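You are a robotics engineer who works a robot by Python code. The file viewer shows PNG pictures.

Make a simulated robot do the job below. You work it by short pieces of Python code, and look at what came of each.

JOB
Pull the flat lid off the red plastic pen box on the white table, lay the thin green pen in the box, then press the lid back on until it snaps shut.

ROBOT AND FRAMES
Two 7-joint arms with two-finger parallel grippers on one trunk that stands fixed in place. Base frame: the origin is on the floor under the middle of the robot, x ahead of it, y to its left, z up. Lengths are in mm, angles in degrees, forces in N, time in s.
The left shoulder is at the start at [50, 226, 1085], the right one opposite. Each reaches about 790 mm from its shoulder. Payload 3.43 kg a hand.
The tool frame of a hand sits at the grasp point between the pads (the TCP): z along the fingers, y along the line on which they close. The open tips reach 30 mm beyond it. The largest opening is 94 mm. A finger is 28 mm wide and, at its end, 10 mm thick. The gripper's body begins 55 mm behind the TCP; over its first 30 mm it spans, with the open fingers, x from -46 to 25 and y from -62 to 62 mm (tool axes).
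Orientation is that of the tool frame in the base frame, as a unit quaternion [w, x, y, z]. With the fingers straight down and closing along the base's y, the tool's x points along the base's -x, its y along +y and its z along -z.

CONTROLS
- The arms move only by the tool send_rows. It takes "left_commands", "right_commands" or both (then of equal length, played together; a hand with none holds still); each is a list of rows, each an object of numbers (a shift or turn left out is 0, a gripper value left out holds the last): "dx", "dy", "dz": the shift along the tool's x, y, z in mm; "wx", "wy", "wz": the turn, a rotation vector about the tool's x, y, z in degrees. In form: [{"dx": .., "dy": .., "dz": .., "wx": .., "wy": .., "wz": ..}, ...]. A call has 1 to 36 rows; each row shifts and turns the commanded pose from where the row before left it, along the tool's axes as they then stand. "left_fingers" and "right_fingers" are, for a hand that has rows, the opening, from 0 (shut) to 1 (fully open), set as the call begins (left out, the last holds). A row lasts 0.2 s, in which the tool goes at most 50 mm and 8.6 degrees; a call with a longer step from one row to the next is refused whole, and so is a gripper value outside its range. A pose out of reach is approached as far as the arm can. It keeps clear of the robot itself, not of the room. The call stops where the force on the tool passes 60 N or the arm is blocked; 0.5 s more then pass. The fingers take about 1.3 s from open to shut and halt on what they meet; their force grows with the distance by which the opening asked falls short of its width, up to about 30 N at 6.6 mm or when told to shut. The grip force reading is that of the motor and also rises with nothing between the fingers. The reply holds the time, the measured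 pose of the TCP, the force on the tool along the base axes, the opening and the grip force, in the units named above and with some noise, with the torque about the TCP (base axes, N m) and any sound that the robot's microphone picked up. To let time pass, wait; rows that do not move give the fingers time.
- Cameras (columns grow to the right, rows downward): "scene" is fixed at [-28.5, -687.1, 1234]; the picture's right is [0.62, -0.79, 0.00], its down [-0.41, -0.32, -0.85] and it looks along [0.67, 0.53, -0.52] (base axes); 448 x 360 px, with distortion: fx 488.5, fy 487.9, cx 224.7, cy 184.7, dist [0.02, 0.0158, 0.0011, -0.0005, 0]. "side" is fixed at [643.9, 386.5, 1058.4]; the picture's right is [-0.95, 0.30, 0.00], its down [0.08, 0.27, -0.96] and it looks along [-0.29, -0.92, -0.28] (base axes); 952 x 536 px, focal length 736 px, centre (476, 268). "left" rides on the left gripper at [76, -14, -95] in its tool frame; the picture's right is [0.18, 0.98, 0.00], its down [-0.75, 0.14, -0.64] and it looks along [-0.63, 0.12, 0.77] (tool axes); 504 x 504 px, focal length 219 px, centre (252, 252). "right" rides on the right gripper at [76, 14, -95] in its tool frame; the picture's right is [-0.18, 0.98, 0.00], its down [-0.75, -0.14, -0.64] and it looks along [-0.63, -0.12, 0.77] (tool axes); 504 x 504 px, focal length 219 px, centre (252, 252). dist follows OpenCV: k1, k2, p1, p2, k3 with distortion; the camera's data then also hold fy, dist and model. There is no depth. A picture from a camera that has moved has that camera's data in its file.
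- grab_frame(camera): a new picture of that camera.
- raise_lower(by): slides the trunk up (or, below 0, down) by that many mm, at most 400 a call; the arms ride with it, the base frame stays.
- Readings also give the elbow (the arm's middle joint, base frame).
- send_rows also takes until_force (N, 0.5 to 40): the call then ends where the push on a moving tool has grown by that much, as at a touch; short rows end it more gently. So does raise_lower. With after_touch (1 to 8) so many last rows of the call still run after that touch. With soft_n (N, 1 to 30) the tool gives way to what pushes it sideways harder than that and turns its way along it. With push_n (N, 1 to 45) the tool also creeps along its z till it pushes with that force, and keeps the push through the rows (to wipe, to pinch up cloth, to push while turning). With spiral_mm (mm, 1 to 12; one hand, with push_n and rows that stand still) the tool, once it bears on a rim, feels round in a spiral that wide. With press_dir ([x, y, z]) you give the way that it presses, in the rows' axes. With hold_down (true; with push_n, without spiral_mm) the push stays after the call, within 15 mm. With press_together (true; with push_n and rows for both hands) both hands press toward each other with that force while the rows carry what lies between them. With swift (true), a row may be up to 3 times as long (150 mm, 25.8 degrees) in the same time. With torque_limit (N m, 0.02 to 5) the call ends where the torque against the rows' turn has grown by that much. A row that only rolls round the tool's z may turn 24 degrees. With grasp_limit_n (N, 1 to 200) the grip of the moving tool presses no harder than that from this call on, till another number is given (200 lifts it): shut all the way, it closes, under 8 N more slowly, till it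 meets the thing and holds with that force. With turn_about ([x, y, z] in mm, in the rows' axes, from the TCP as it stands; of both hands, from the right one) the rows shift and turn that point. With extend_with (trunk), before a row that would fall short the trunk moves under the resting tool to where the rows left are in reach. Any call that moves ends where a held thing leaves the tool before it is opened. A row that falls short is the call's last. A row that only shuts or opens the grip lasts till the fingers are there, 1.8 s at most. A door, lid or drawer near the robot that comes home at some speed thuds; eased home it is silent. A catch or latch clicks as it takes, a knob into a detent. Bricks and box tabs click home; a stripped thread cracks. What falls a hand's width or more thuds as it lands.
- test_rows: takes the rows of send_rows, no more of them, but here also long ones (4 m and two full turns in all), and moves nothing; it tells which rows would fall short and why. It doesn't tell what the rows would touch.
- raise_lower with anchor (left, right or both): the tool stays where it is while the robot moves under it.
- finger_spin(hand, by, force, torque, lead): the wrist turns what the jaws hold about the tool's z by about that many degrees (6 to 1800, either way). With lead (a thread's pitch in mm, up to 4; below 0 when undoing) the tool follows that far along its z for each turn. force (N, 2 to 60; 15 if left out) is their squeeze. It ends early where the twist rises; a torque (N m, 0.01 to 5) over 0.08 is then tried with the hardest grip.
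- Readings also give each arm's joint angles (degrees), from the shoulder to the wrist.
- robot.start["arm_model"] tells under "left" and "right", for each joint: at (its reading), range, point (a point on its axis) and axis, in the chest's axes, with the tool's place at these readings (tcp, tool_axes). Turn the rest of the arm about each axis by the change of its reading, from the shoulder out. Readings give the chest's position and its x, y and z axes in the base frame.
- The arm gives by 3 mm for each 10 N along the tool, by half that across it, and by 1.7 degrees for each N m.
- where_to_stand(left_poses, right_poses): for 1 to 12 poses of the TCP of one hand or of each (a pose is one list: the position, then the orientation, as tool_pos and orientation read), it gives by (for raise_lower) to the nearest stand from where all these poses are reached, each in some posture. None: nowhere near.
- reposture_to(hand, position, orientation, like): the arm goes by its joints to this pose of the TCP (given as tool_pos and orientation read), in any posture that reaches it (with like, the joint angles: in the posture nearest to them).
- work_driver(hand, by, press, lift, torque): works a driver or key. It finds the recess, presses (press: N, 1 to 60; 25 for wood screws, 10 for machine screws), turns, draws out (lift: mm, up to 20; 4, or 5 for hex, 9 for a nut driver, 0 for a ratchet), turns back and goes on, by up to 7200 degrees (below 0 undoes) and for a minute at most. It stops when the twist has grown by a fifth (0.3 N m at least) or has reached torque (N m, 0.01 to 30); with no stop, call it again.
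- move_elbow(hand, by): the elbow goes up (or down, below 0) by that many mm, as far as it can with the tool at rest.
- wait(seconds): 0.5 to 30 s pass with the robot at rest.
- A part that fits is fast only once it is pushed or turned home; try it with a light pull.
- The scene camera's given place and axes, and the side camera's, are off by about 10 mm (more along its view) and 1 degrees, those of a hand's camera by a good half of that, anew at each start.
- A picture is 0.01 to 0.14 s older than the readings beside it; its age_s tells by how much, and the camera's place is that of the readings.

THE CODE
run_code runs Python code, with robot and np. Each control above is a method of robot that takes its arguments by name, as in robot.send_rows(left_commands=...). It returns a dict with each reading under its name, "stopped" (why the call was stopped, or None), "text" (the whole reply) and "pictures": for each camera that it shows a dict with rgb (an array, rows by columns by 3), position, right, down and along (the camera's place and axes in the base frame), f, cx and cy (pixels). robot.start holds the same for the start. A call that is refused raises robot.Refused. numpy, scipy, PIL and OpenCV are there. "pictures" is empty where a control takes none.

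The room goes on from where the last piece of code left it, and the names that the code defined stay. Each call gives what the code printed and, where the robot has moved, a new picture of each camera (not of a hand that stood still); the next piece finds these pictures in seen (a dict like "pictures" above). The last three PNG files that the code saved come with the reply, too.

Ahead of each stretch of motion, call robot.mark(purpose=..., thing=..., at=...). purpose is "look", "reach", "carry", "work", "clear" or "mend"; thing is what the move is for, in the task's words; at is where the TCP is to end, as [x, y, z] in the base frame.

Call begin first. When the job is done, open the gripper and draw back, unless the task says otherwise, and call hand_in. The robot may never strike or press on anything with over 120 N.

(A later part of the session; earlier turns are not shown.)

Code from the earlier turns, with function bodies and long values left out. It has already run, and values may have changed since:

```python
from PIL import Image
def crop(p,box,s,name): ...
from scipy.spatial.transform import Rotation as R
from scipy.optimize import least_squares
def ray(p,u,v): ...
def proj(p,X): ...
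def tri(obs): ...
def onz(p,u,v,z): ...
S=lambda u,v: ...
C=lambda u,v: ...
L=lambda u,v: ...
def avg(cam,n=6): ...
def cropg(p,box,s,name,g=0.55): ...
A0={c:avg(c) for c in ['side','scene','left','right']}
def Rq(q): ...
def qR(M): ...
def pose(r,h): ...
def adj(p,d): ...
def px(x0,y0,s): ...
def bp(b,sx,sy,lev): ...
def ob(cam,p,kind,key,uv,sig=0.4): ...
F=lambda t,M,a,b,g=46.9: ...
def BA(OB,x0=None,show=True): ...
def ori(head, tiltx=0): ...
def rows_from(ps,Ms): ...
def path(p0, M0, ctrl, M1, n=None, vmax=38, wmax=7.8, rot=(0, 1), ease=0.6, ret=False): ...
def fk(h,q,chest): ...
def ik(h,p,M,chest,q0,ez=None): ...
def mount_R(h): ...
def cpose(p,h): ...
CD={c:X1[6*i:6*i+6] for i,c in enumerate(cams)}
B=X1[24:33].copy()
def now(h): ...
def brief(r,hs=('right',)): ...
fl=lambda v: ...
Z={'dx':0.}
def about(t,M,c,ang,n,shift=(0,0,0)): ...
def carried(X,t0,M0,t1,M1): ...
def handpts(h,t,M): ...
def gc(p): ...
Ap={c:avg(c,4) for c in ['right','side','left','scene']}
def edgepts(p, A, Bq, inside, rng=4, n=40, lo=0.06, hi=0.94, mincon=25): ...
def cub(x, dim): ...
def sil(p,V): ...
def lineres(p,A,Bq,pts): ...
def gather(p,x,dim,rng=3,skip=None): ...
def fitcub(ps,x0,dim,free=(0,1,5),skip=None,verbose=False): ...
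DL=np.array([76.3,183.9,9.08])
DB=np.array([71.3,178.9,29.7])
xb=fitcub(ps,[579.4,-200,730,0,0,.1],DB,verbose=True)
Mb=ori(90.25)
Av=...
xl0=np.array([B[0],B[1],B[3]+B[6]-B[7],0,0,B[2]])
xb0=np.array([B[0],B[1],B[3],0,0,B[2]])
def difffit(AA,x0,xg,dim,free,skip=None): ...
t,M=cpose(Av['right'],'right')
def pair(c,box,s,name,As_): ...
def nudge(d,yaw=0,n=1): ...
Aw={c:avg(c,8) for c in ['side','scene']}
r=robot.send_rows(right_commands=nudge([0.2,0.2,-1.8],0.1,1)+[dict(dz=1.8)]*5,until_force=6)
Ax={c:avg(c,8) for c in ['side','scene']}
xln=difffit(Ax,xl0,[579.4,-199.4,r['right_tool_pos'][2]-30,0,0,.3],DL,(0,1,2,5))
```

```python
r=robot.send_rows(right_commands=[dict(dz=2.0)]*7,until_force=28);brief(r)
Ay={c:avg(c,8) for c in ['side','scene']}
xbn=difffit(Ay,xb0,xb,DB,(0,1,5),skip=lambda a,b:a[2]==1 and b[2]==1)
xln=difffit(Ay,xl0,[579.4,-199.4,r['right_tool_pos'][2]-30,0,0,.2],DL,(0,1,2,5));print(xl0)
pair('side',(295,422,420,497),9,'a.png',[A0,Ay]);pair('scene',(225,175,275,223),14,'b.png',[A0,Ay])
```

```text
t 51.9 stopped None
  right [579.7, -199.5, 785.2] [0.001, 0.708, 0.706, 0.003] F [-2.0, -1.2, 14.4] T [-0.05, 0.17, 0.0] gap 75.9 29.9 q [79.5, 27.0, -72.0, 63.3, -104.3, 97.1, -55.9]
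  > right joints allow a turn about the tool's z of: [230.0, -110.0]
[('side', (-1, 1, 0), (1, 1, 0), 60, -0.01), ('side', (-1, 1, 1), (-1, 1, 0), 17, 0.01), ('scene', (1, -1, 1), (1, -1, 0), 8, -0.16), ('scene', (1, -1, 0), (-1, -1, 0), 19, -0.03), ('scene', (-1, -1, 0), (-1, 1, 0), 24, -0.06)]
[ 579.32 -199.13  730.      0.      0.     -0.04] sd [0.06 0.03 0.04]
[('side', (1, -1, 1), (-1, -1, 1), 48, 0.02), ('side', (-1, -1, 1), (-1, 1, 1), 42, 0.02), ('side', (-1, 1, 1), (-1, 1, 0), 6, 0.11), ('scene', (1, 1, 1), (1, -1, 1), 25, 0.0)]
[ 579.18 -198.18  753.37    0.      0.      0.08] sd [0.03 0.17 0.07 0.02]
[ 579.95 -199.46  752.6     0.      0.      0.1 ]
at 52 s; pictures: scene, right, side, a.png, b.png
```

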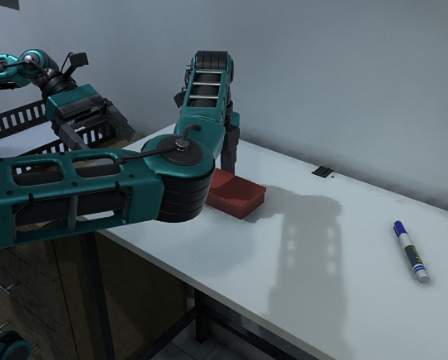

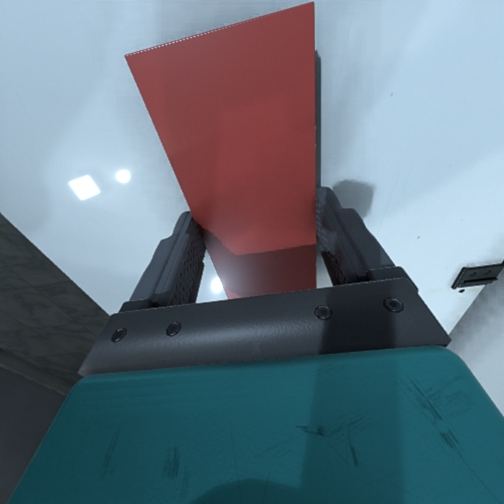

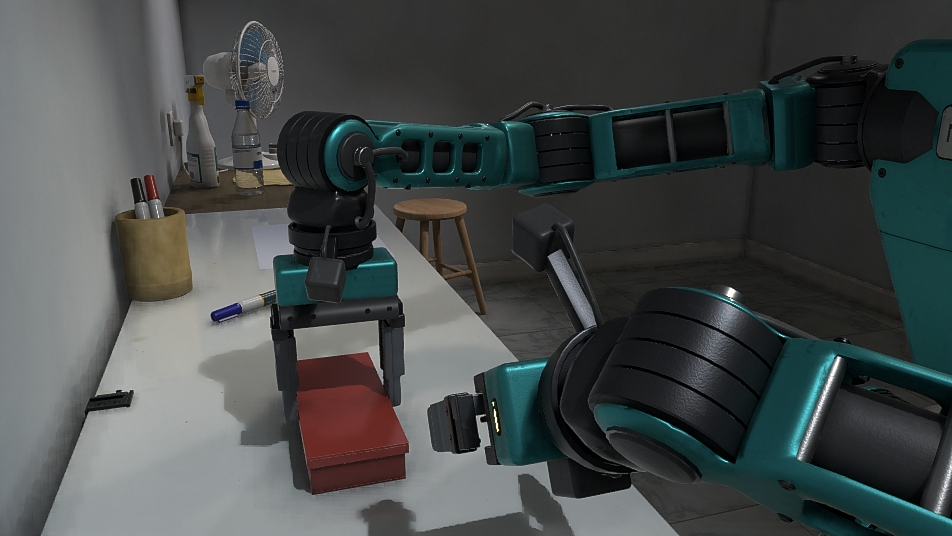

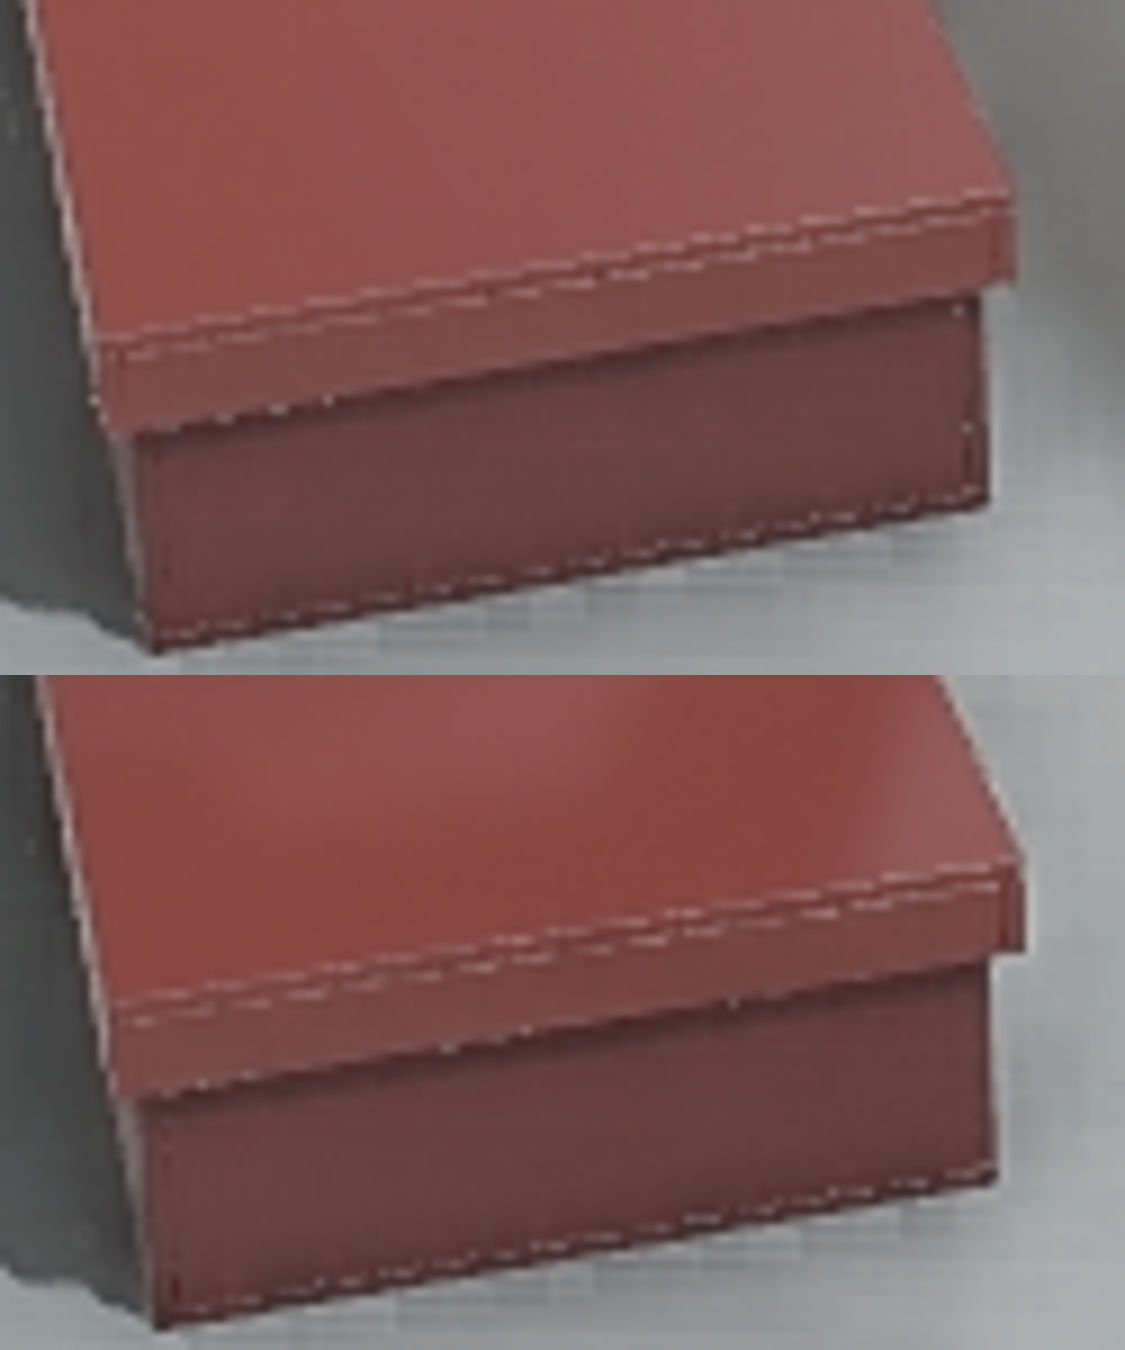

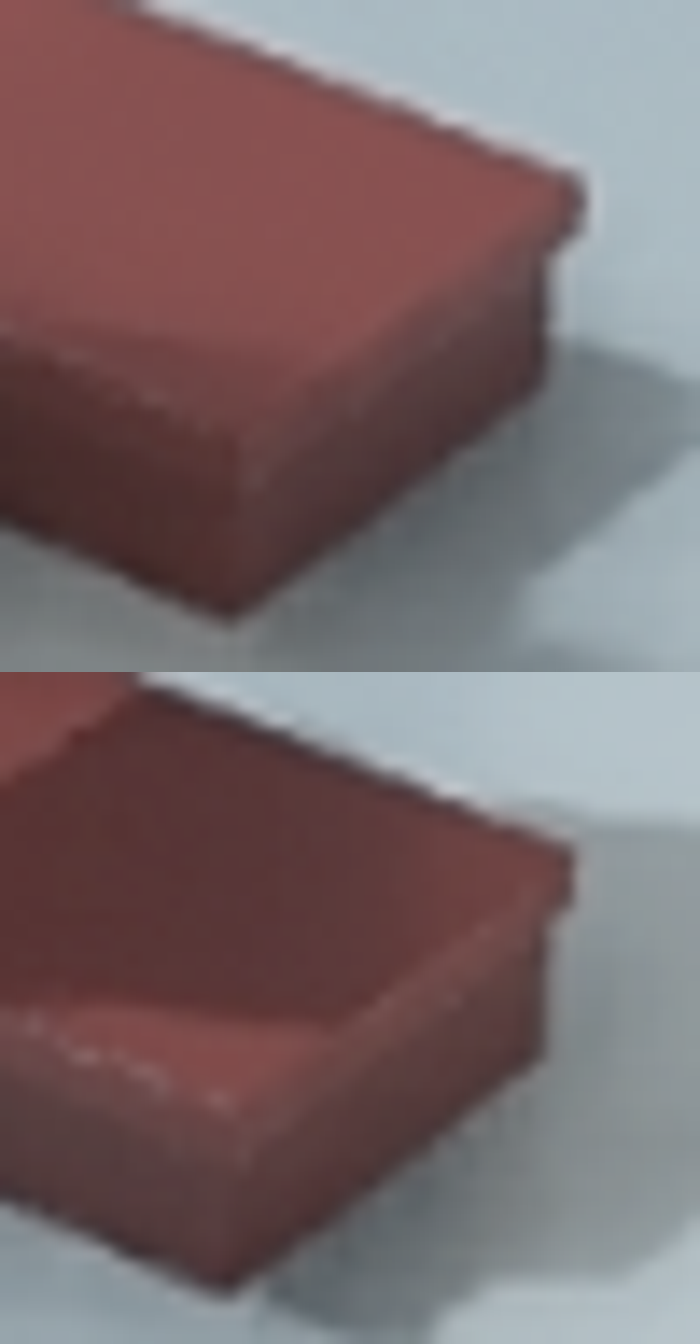

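```python
r=robot.send_rows(right_commands=[dict(dz=2.0)]*4,until_force=16);brief(r)
Ay={c:avg(c,8) for c in ['side','scene']}
xbn=difffit(Ay,xb0,xb,DB,(0,1,5),skip=lambda a,b:a[2]==1 and b[2]==1)
xln=difffit(Ay,xl0,[579.4,-199.,753,0,0,.1],DL,(0,1,2,5));print(xl0)
pair('side',(295,422,420,497),9,'a.png',[A0,Ay]);pair('scene',(225,175,275,223),14,'b.png',[A0,Ay])
```

```text
t 53.0 stopped None
  right [579.1, -198.7, 783.0] [0.001, 0.708, 0.706, 0.003] F [-0.4, -1.5, 25.8] T [-0.17, 0.37, -0.01] gap 75.9 29.7 q [79.4, 26.9, -72.1, 63.1, -104.4, 96.9, -56.1]
  > right joints allow a turn about the tool's z of: [230.0, -110.0]
  > heard: snap
[('side', (-1, 1, 0), (1, 1, 0), 60, -0.01), ('side', (-1, 1, 1), (-1, 1, 0), 17, -0.0), ('scene', (1, -1, 1), (1, -1, 0), 8, -0.17), ('scene', (1, -1, 0), (-1, -1, 0), 19, -0.05), ('scene', (-1, -1, 0), (-1, 1, 0), 25, -0.03)]
[ 579.35 -199.    730.      0.      0.     -0.04] sd [0.06 0.03 0.04]
[('side', (1, -1, 1), (-1, -1, 1), 48, 0.0), ('side', (-1, -1, 1), (-1, 1, 1), 43, 0.01), ('side', (-1, 1, 1), (-1, 1, 0), 6, 0.06), ('scene', (1, 1, 1), (1, -1, 1), 26, -0.03), ('scene', (1, -1, 0), (-1, -1, 0), 3, -0.58)]
[ 579.45 -198.91  752.44    0.      0.      0.05] sd [0.03 0.16 0.07 0.02]
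[ 579.95 -199.46  752.6     0.      0.      0.1 ]
at 53 s; pictures: scene, side, a.png, b.png
```

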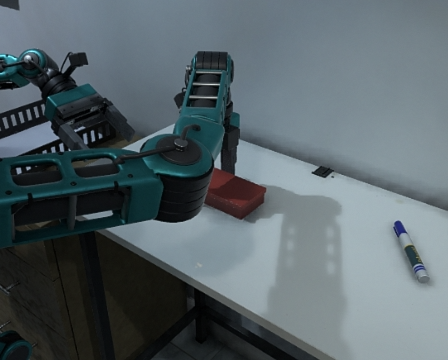

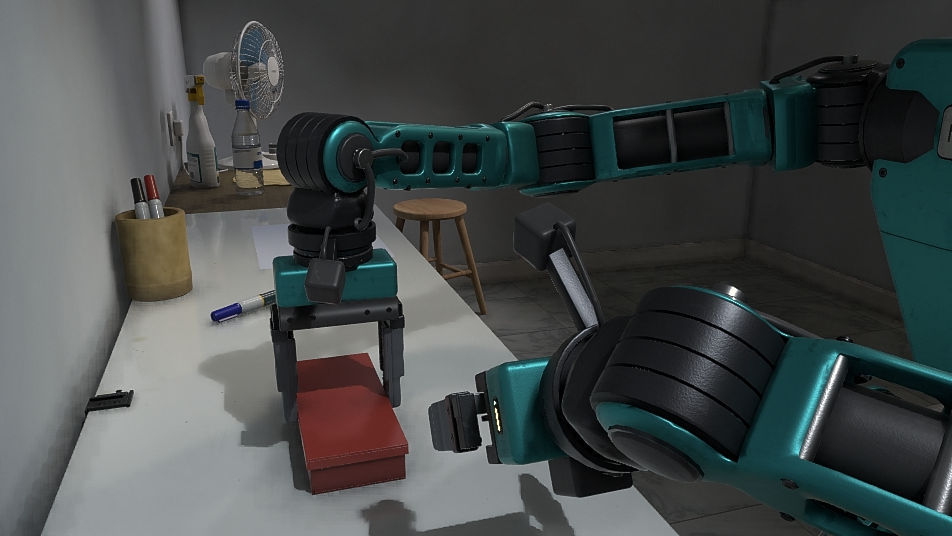

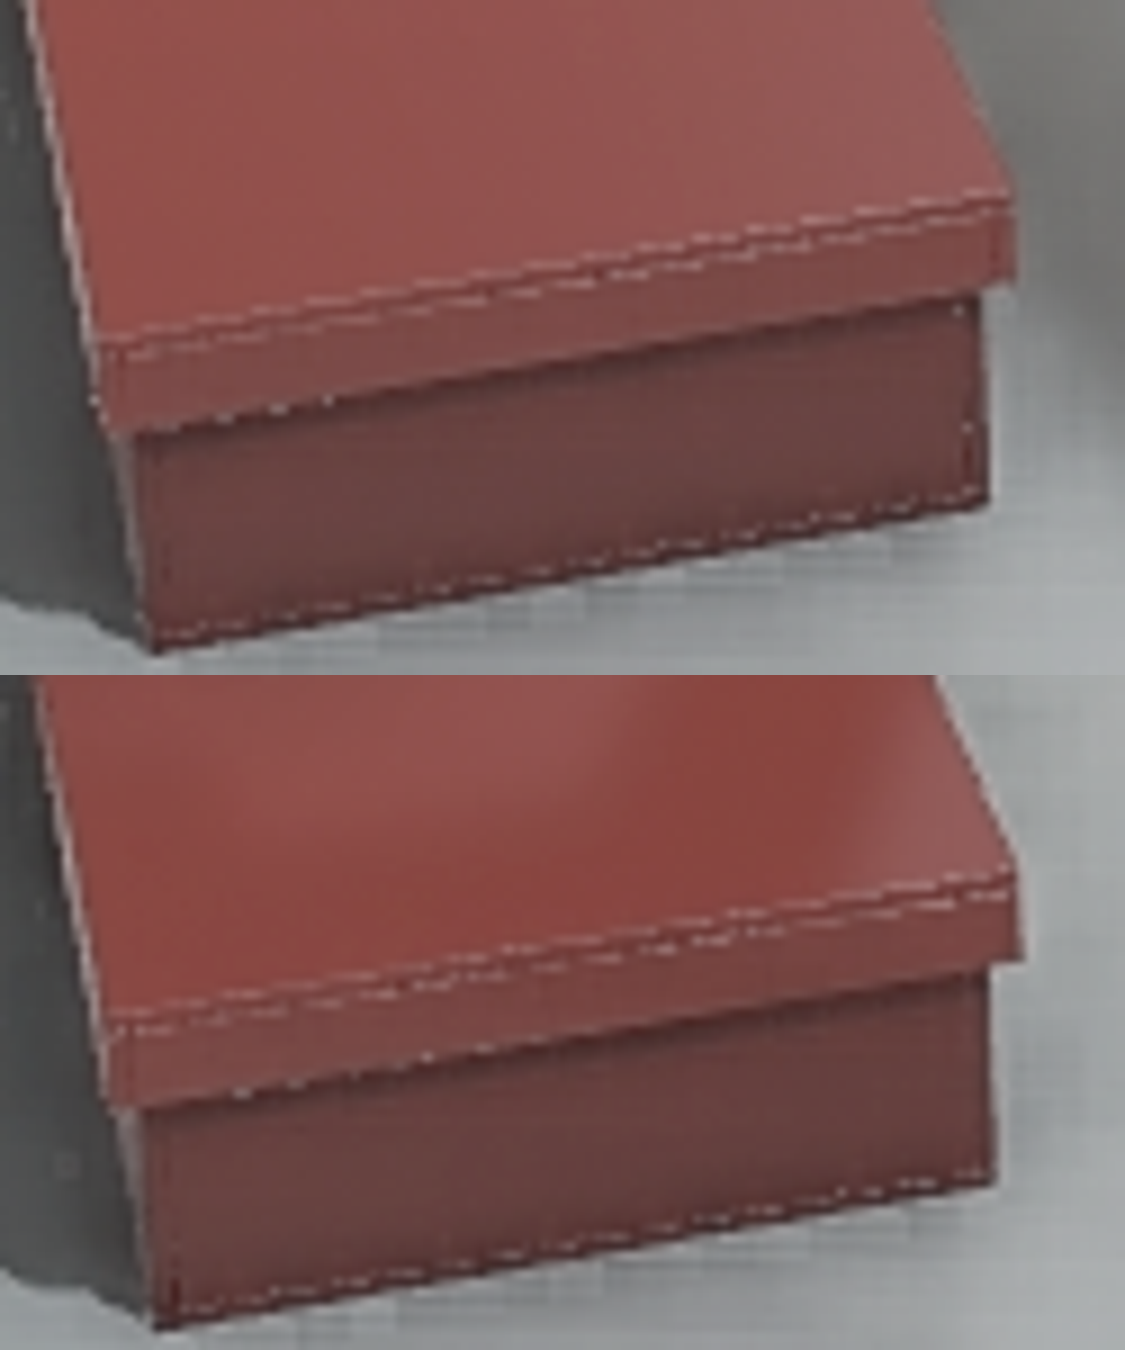

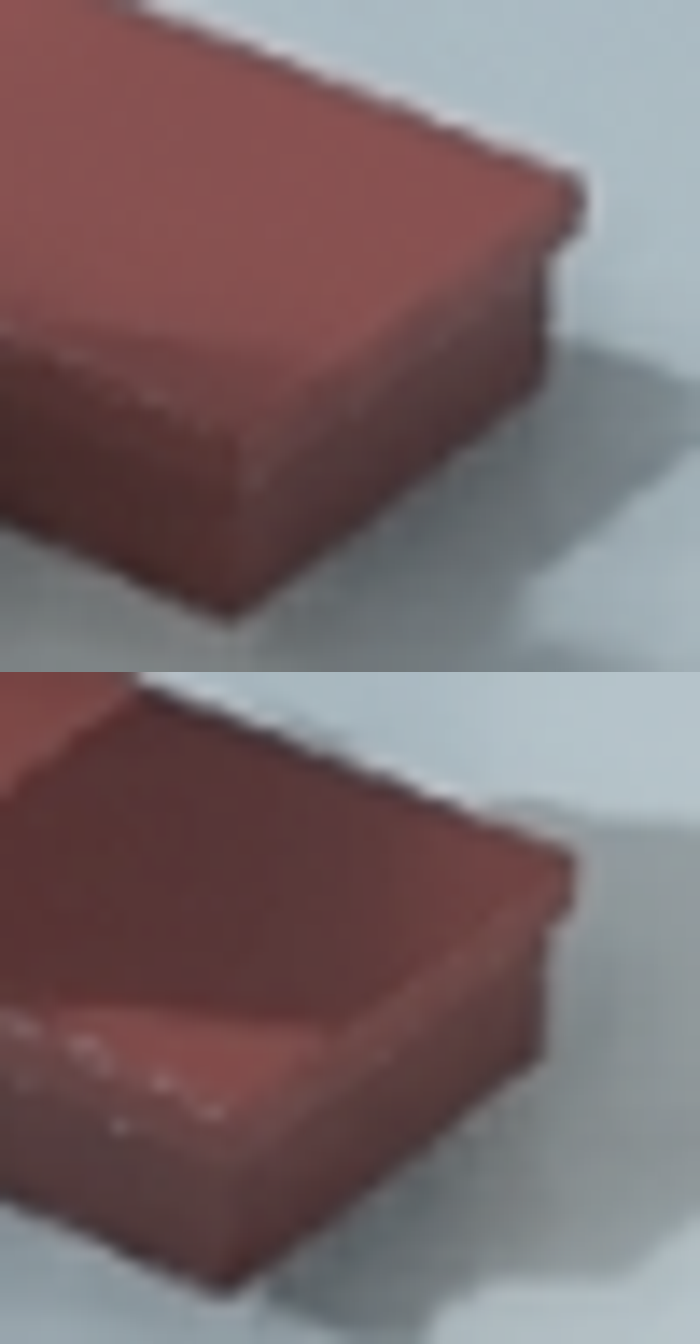

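```python
robot.mark(purpose='work',thing='lid of the red pen box',at=[579.4,-199,788])
r=robot.send_rows(right_commands=[dict(dz=-6),dict(dz=-6),dict(dz=-5),dict(dz=-4)]);brief(r)
Az={c:avg(c,8) for c in ['side','scene']}
h=r['right_tool_pos'][2]-783
xbn=difffit(Az,xb0,[579.4,-199.,730+h,0,0,.1],DB,(0,1,2,5),skip=lambda a,b:a[2]==1 and b[2]==1)
xln=difffit(Az,xl0,[579.4,-199.,752.6+h,0,0,.1],DL,(0,1,2,5));print(xl0)
pair('side',(295,422,420,497),9,'a.png',[A0,Az])
```

```text
t 54.3 stopped None
  right [579.6, -197.2, 786.3] [0.0, 0.708, 0.706, 0.003] F [0.0, 0.2, -0.3] T [0.03, -0.02, -0.02] gap 75.9 29.9 q [80.0, 27.1, -72.0, 63.8, -104.0, 97.6, -55.5]
  > right joints allow a turn about the tool's z of: [240.0, -110.0]
[('side', (-1, 1, 1), (-1, 1, 0), 15, -0.01), ('scene', (1, -1, 1), (1, -1, 0), 9, -0.05), ('scene', (1, -1, 0), (-1, -1, 0), 10, 0.16), ('scene', (-1, -1, 0), (-1, 1, 0), 23, -0.04)]
[ 577.12 -200.13  735.49    0.      0.     -0.91] sd [0.54 0.49 0.71 0.31]
[('side', (1, -1, 1), (-1, -1, 1), 49, 0.03), ('side', (-1, -1, 1), (-1, 1, 1), 43, -0.05), ('side', (-1, 1, 1), (-1, 1, 0), 7, 0.24), ('scene', (1, 1, 1), (1, -1, 1), 24, -0.03), ('scene', (1, -1, 0), (-1, -1, 0), 3, -0.42)]
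[ 578.72 -198.64  756.63    0.      0.      0.06] sd [0.03 0.17 0.07 0.02]
[ 579.95 -199.46  752.6     0.      0.      0.1 ]
at 54 s; pictures: scene, right, side, a.png
```

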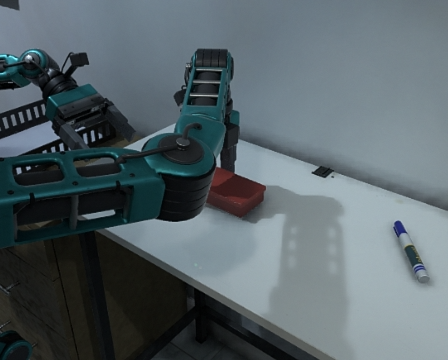

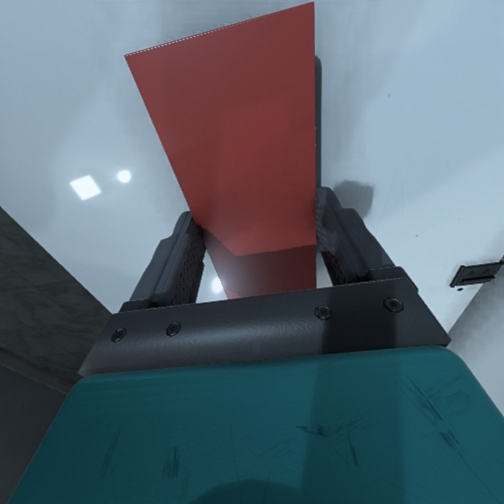

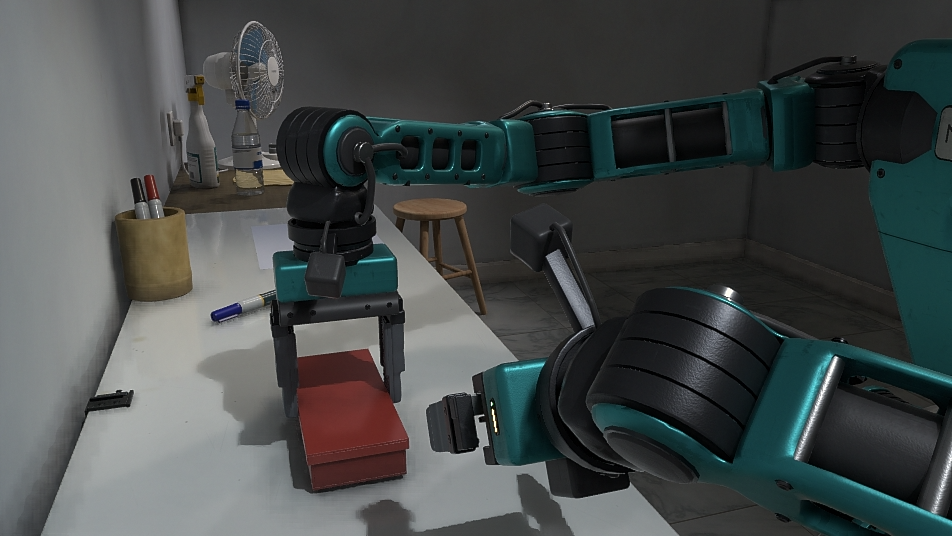

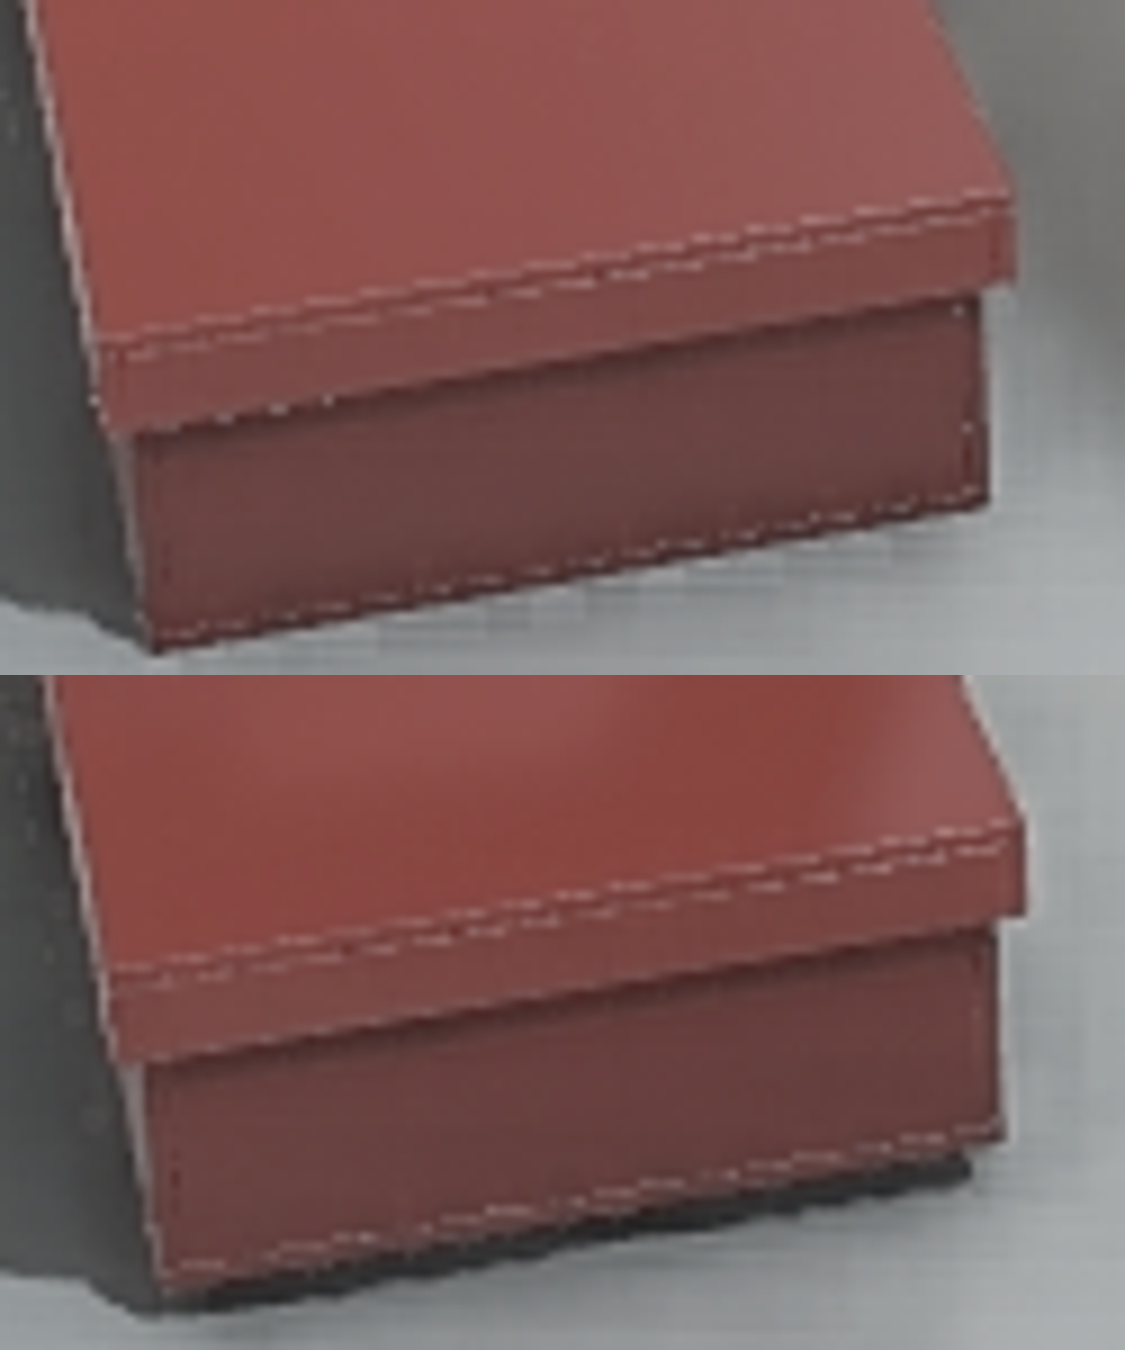

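```python
robot.mark(purpose='carry',thing='red pen box',at=[579.4,-199,783])
r=robot.send_rows(right_commands=[dict(dz=3),dict(dz=2.2)],until_force=3);brief(r)
t,M=now('right');e=t+[-70,-25,110]
rows=[Z]*3+path(t,M,[t+[0,0,70],e],M,vmax=30)
robot.mark(purpose='clear',thing='red pen box',at=fl(e))
r=robot.send_rows(right_commands=rows,right_fingers=1.0);brief(r,('right','left'))
Af={c:avg(c,8) for c in ['side','scene']}
xbn=difffit(Af,xb0,xb,DB,(0,1,5),skip=lambda a,b:a[2]==1 and b[2]==1)
xln=difffit(Af,xl0,[579.4,-199.,752.6,0,0,.1],DL,(0,1,2,5));print(xl0)
pair('side',(270,340,430,500),4,'a.png',[A0,Af])
```

```text
t 55.1 stopped None
  right [580.2, -199.1, 783.5] [0.002, 0.708, 0.706, 0.003] F [-0.6, 0.1, 0.7] T [-0.03, -0.01, 0.0] gap 75.9 29.4 q [79.6, 27.0, -72.2, 63.5, -104.3, 97.1, -55.8]
  > right joints allow a turn about the tool's z of: [240.0, -110.0]
t 57.9 stopped None
  right [509.0, -223.6, 892.6] [0.001, 0.708, 0.706, 0.002] F [-1.1, 0.6, 0.1] T [-0.03, -0.03, -0.01] gap 93.9 0.1 q [94.5, 40.7, -78.4, 84.9, -88.0, 104.5, -45.0]
  left [487.1, -3.6, 830.1] [0.352, 0.615, -0.612, 0.353] F [0.1, -0.4, 0.7] T [0.0, -0.02, 0.0] gap 94.2 0.1 q [68.8, 34.7, -70.9, 92.0, -65.8, 51.1, -49.4]
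  > right joints allow a turn about the tool's z of: [210.0, -120.0]
[('side', (-1, 1, 0), (1, 1, 0), 60, 0.01), ('side', (1, -1, 0), (1, -1, 1), 15, -0.1), ('side', (-1, 1, 1), (-1, 1, 0), 17, 0.03), ('scene', (1, -1, 1), (1, -1, 0), 8, 0.02), ('scene', (1, -1, 0), (-1, -1, 0), 19, -0.01), ('scene', (-1, -1, 0), (-1, 1, 0), 18, -0.06)]
[ 579.55 -198.79  730.      0.      0.      0.08] sd [0.04 0.03 0.02]
[('side', (1, 1, 0), (1, -1, 0), 16, -0.14), ('side', (1, -1, 0), (1, -1, 1), 5, -0.03), ('side', (1, -1, 1), (-1, -1, 1), 52, 0.02), ('side', (-1, -1, 1), (-1, 1, 1), 60, -0.01), ('side', (-1, 1, 1), (-1, 1, 0), 6, 0.09), ('scene', (1, 1, 1), (1, -1, 1), 18, 0.02)]
[ 579.42 -198.83  752.6     0.      0.      0.01] sd [0.03 0.18 0.07 0.02]
[ 579.95 -199.46  752.6     0.      0.      0.1 ]
at 58 s; pictures: scene, right, side, a.png
```

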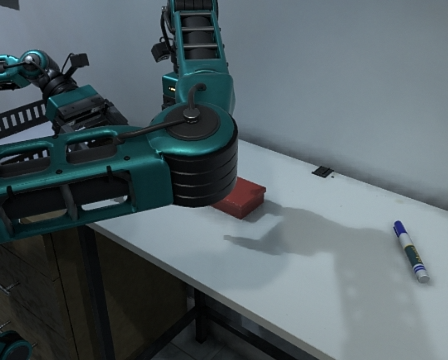

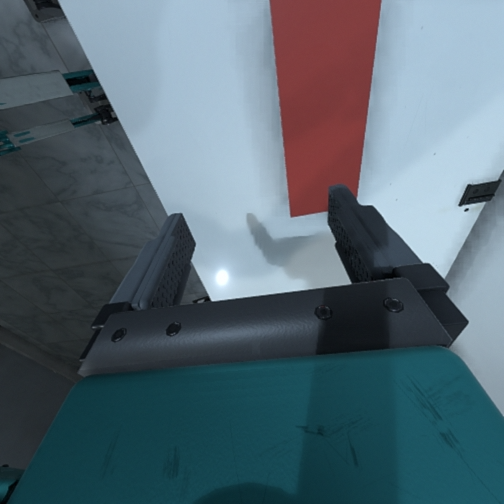

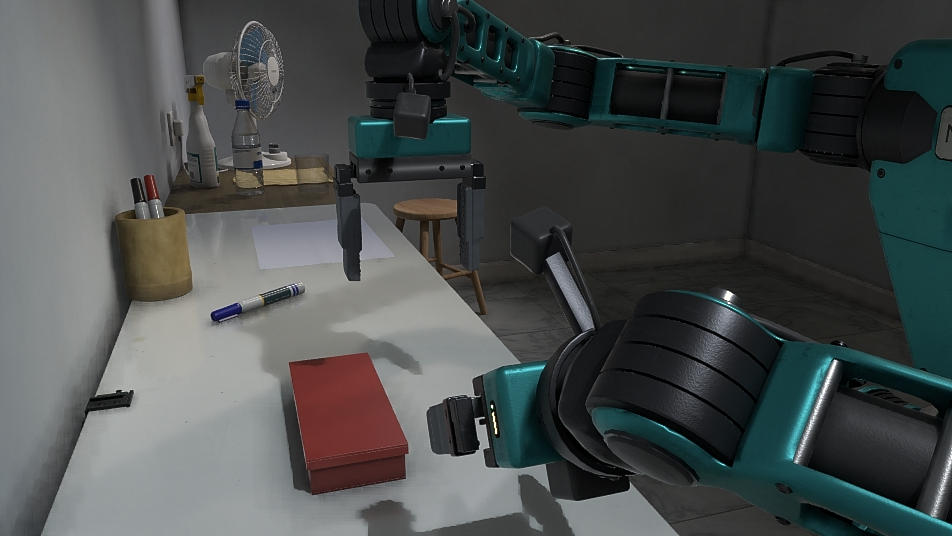

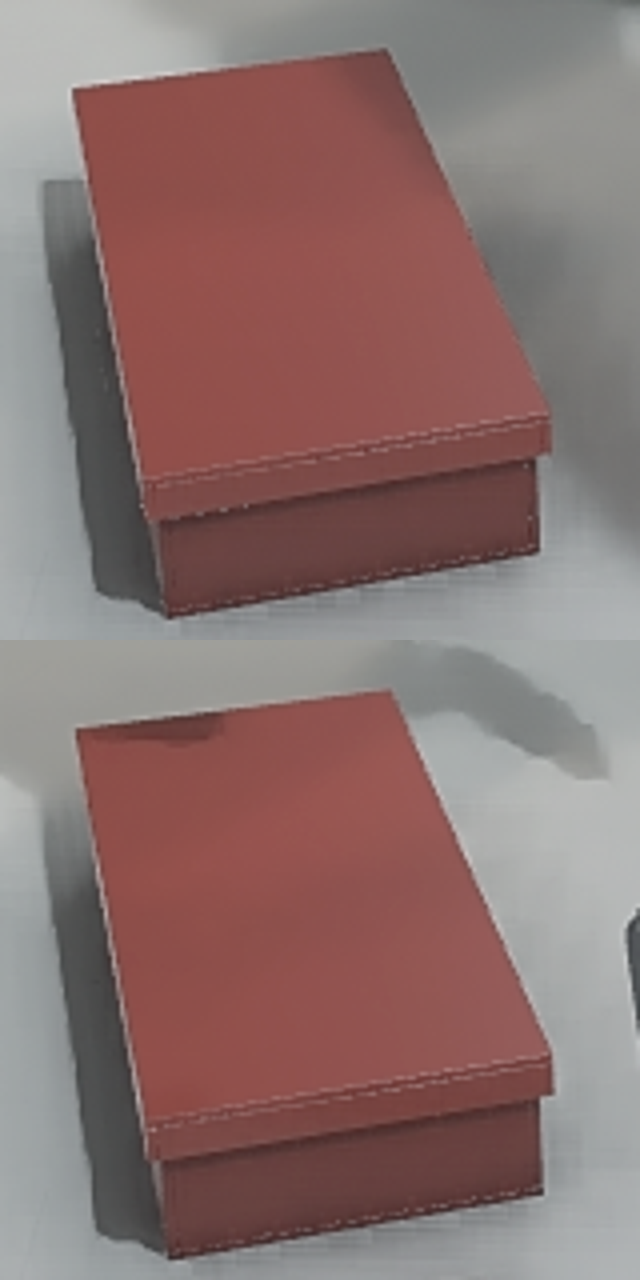

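Request:
hand_in()

```text
Handed in.
```

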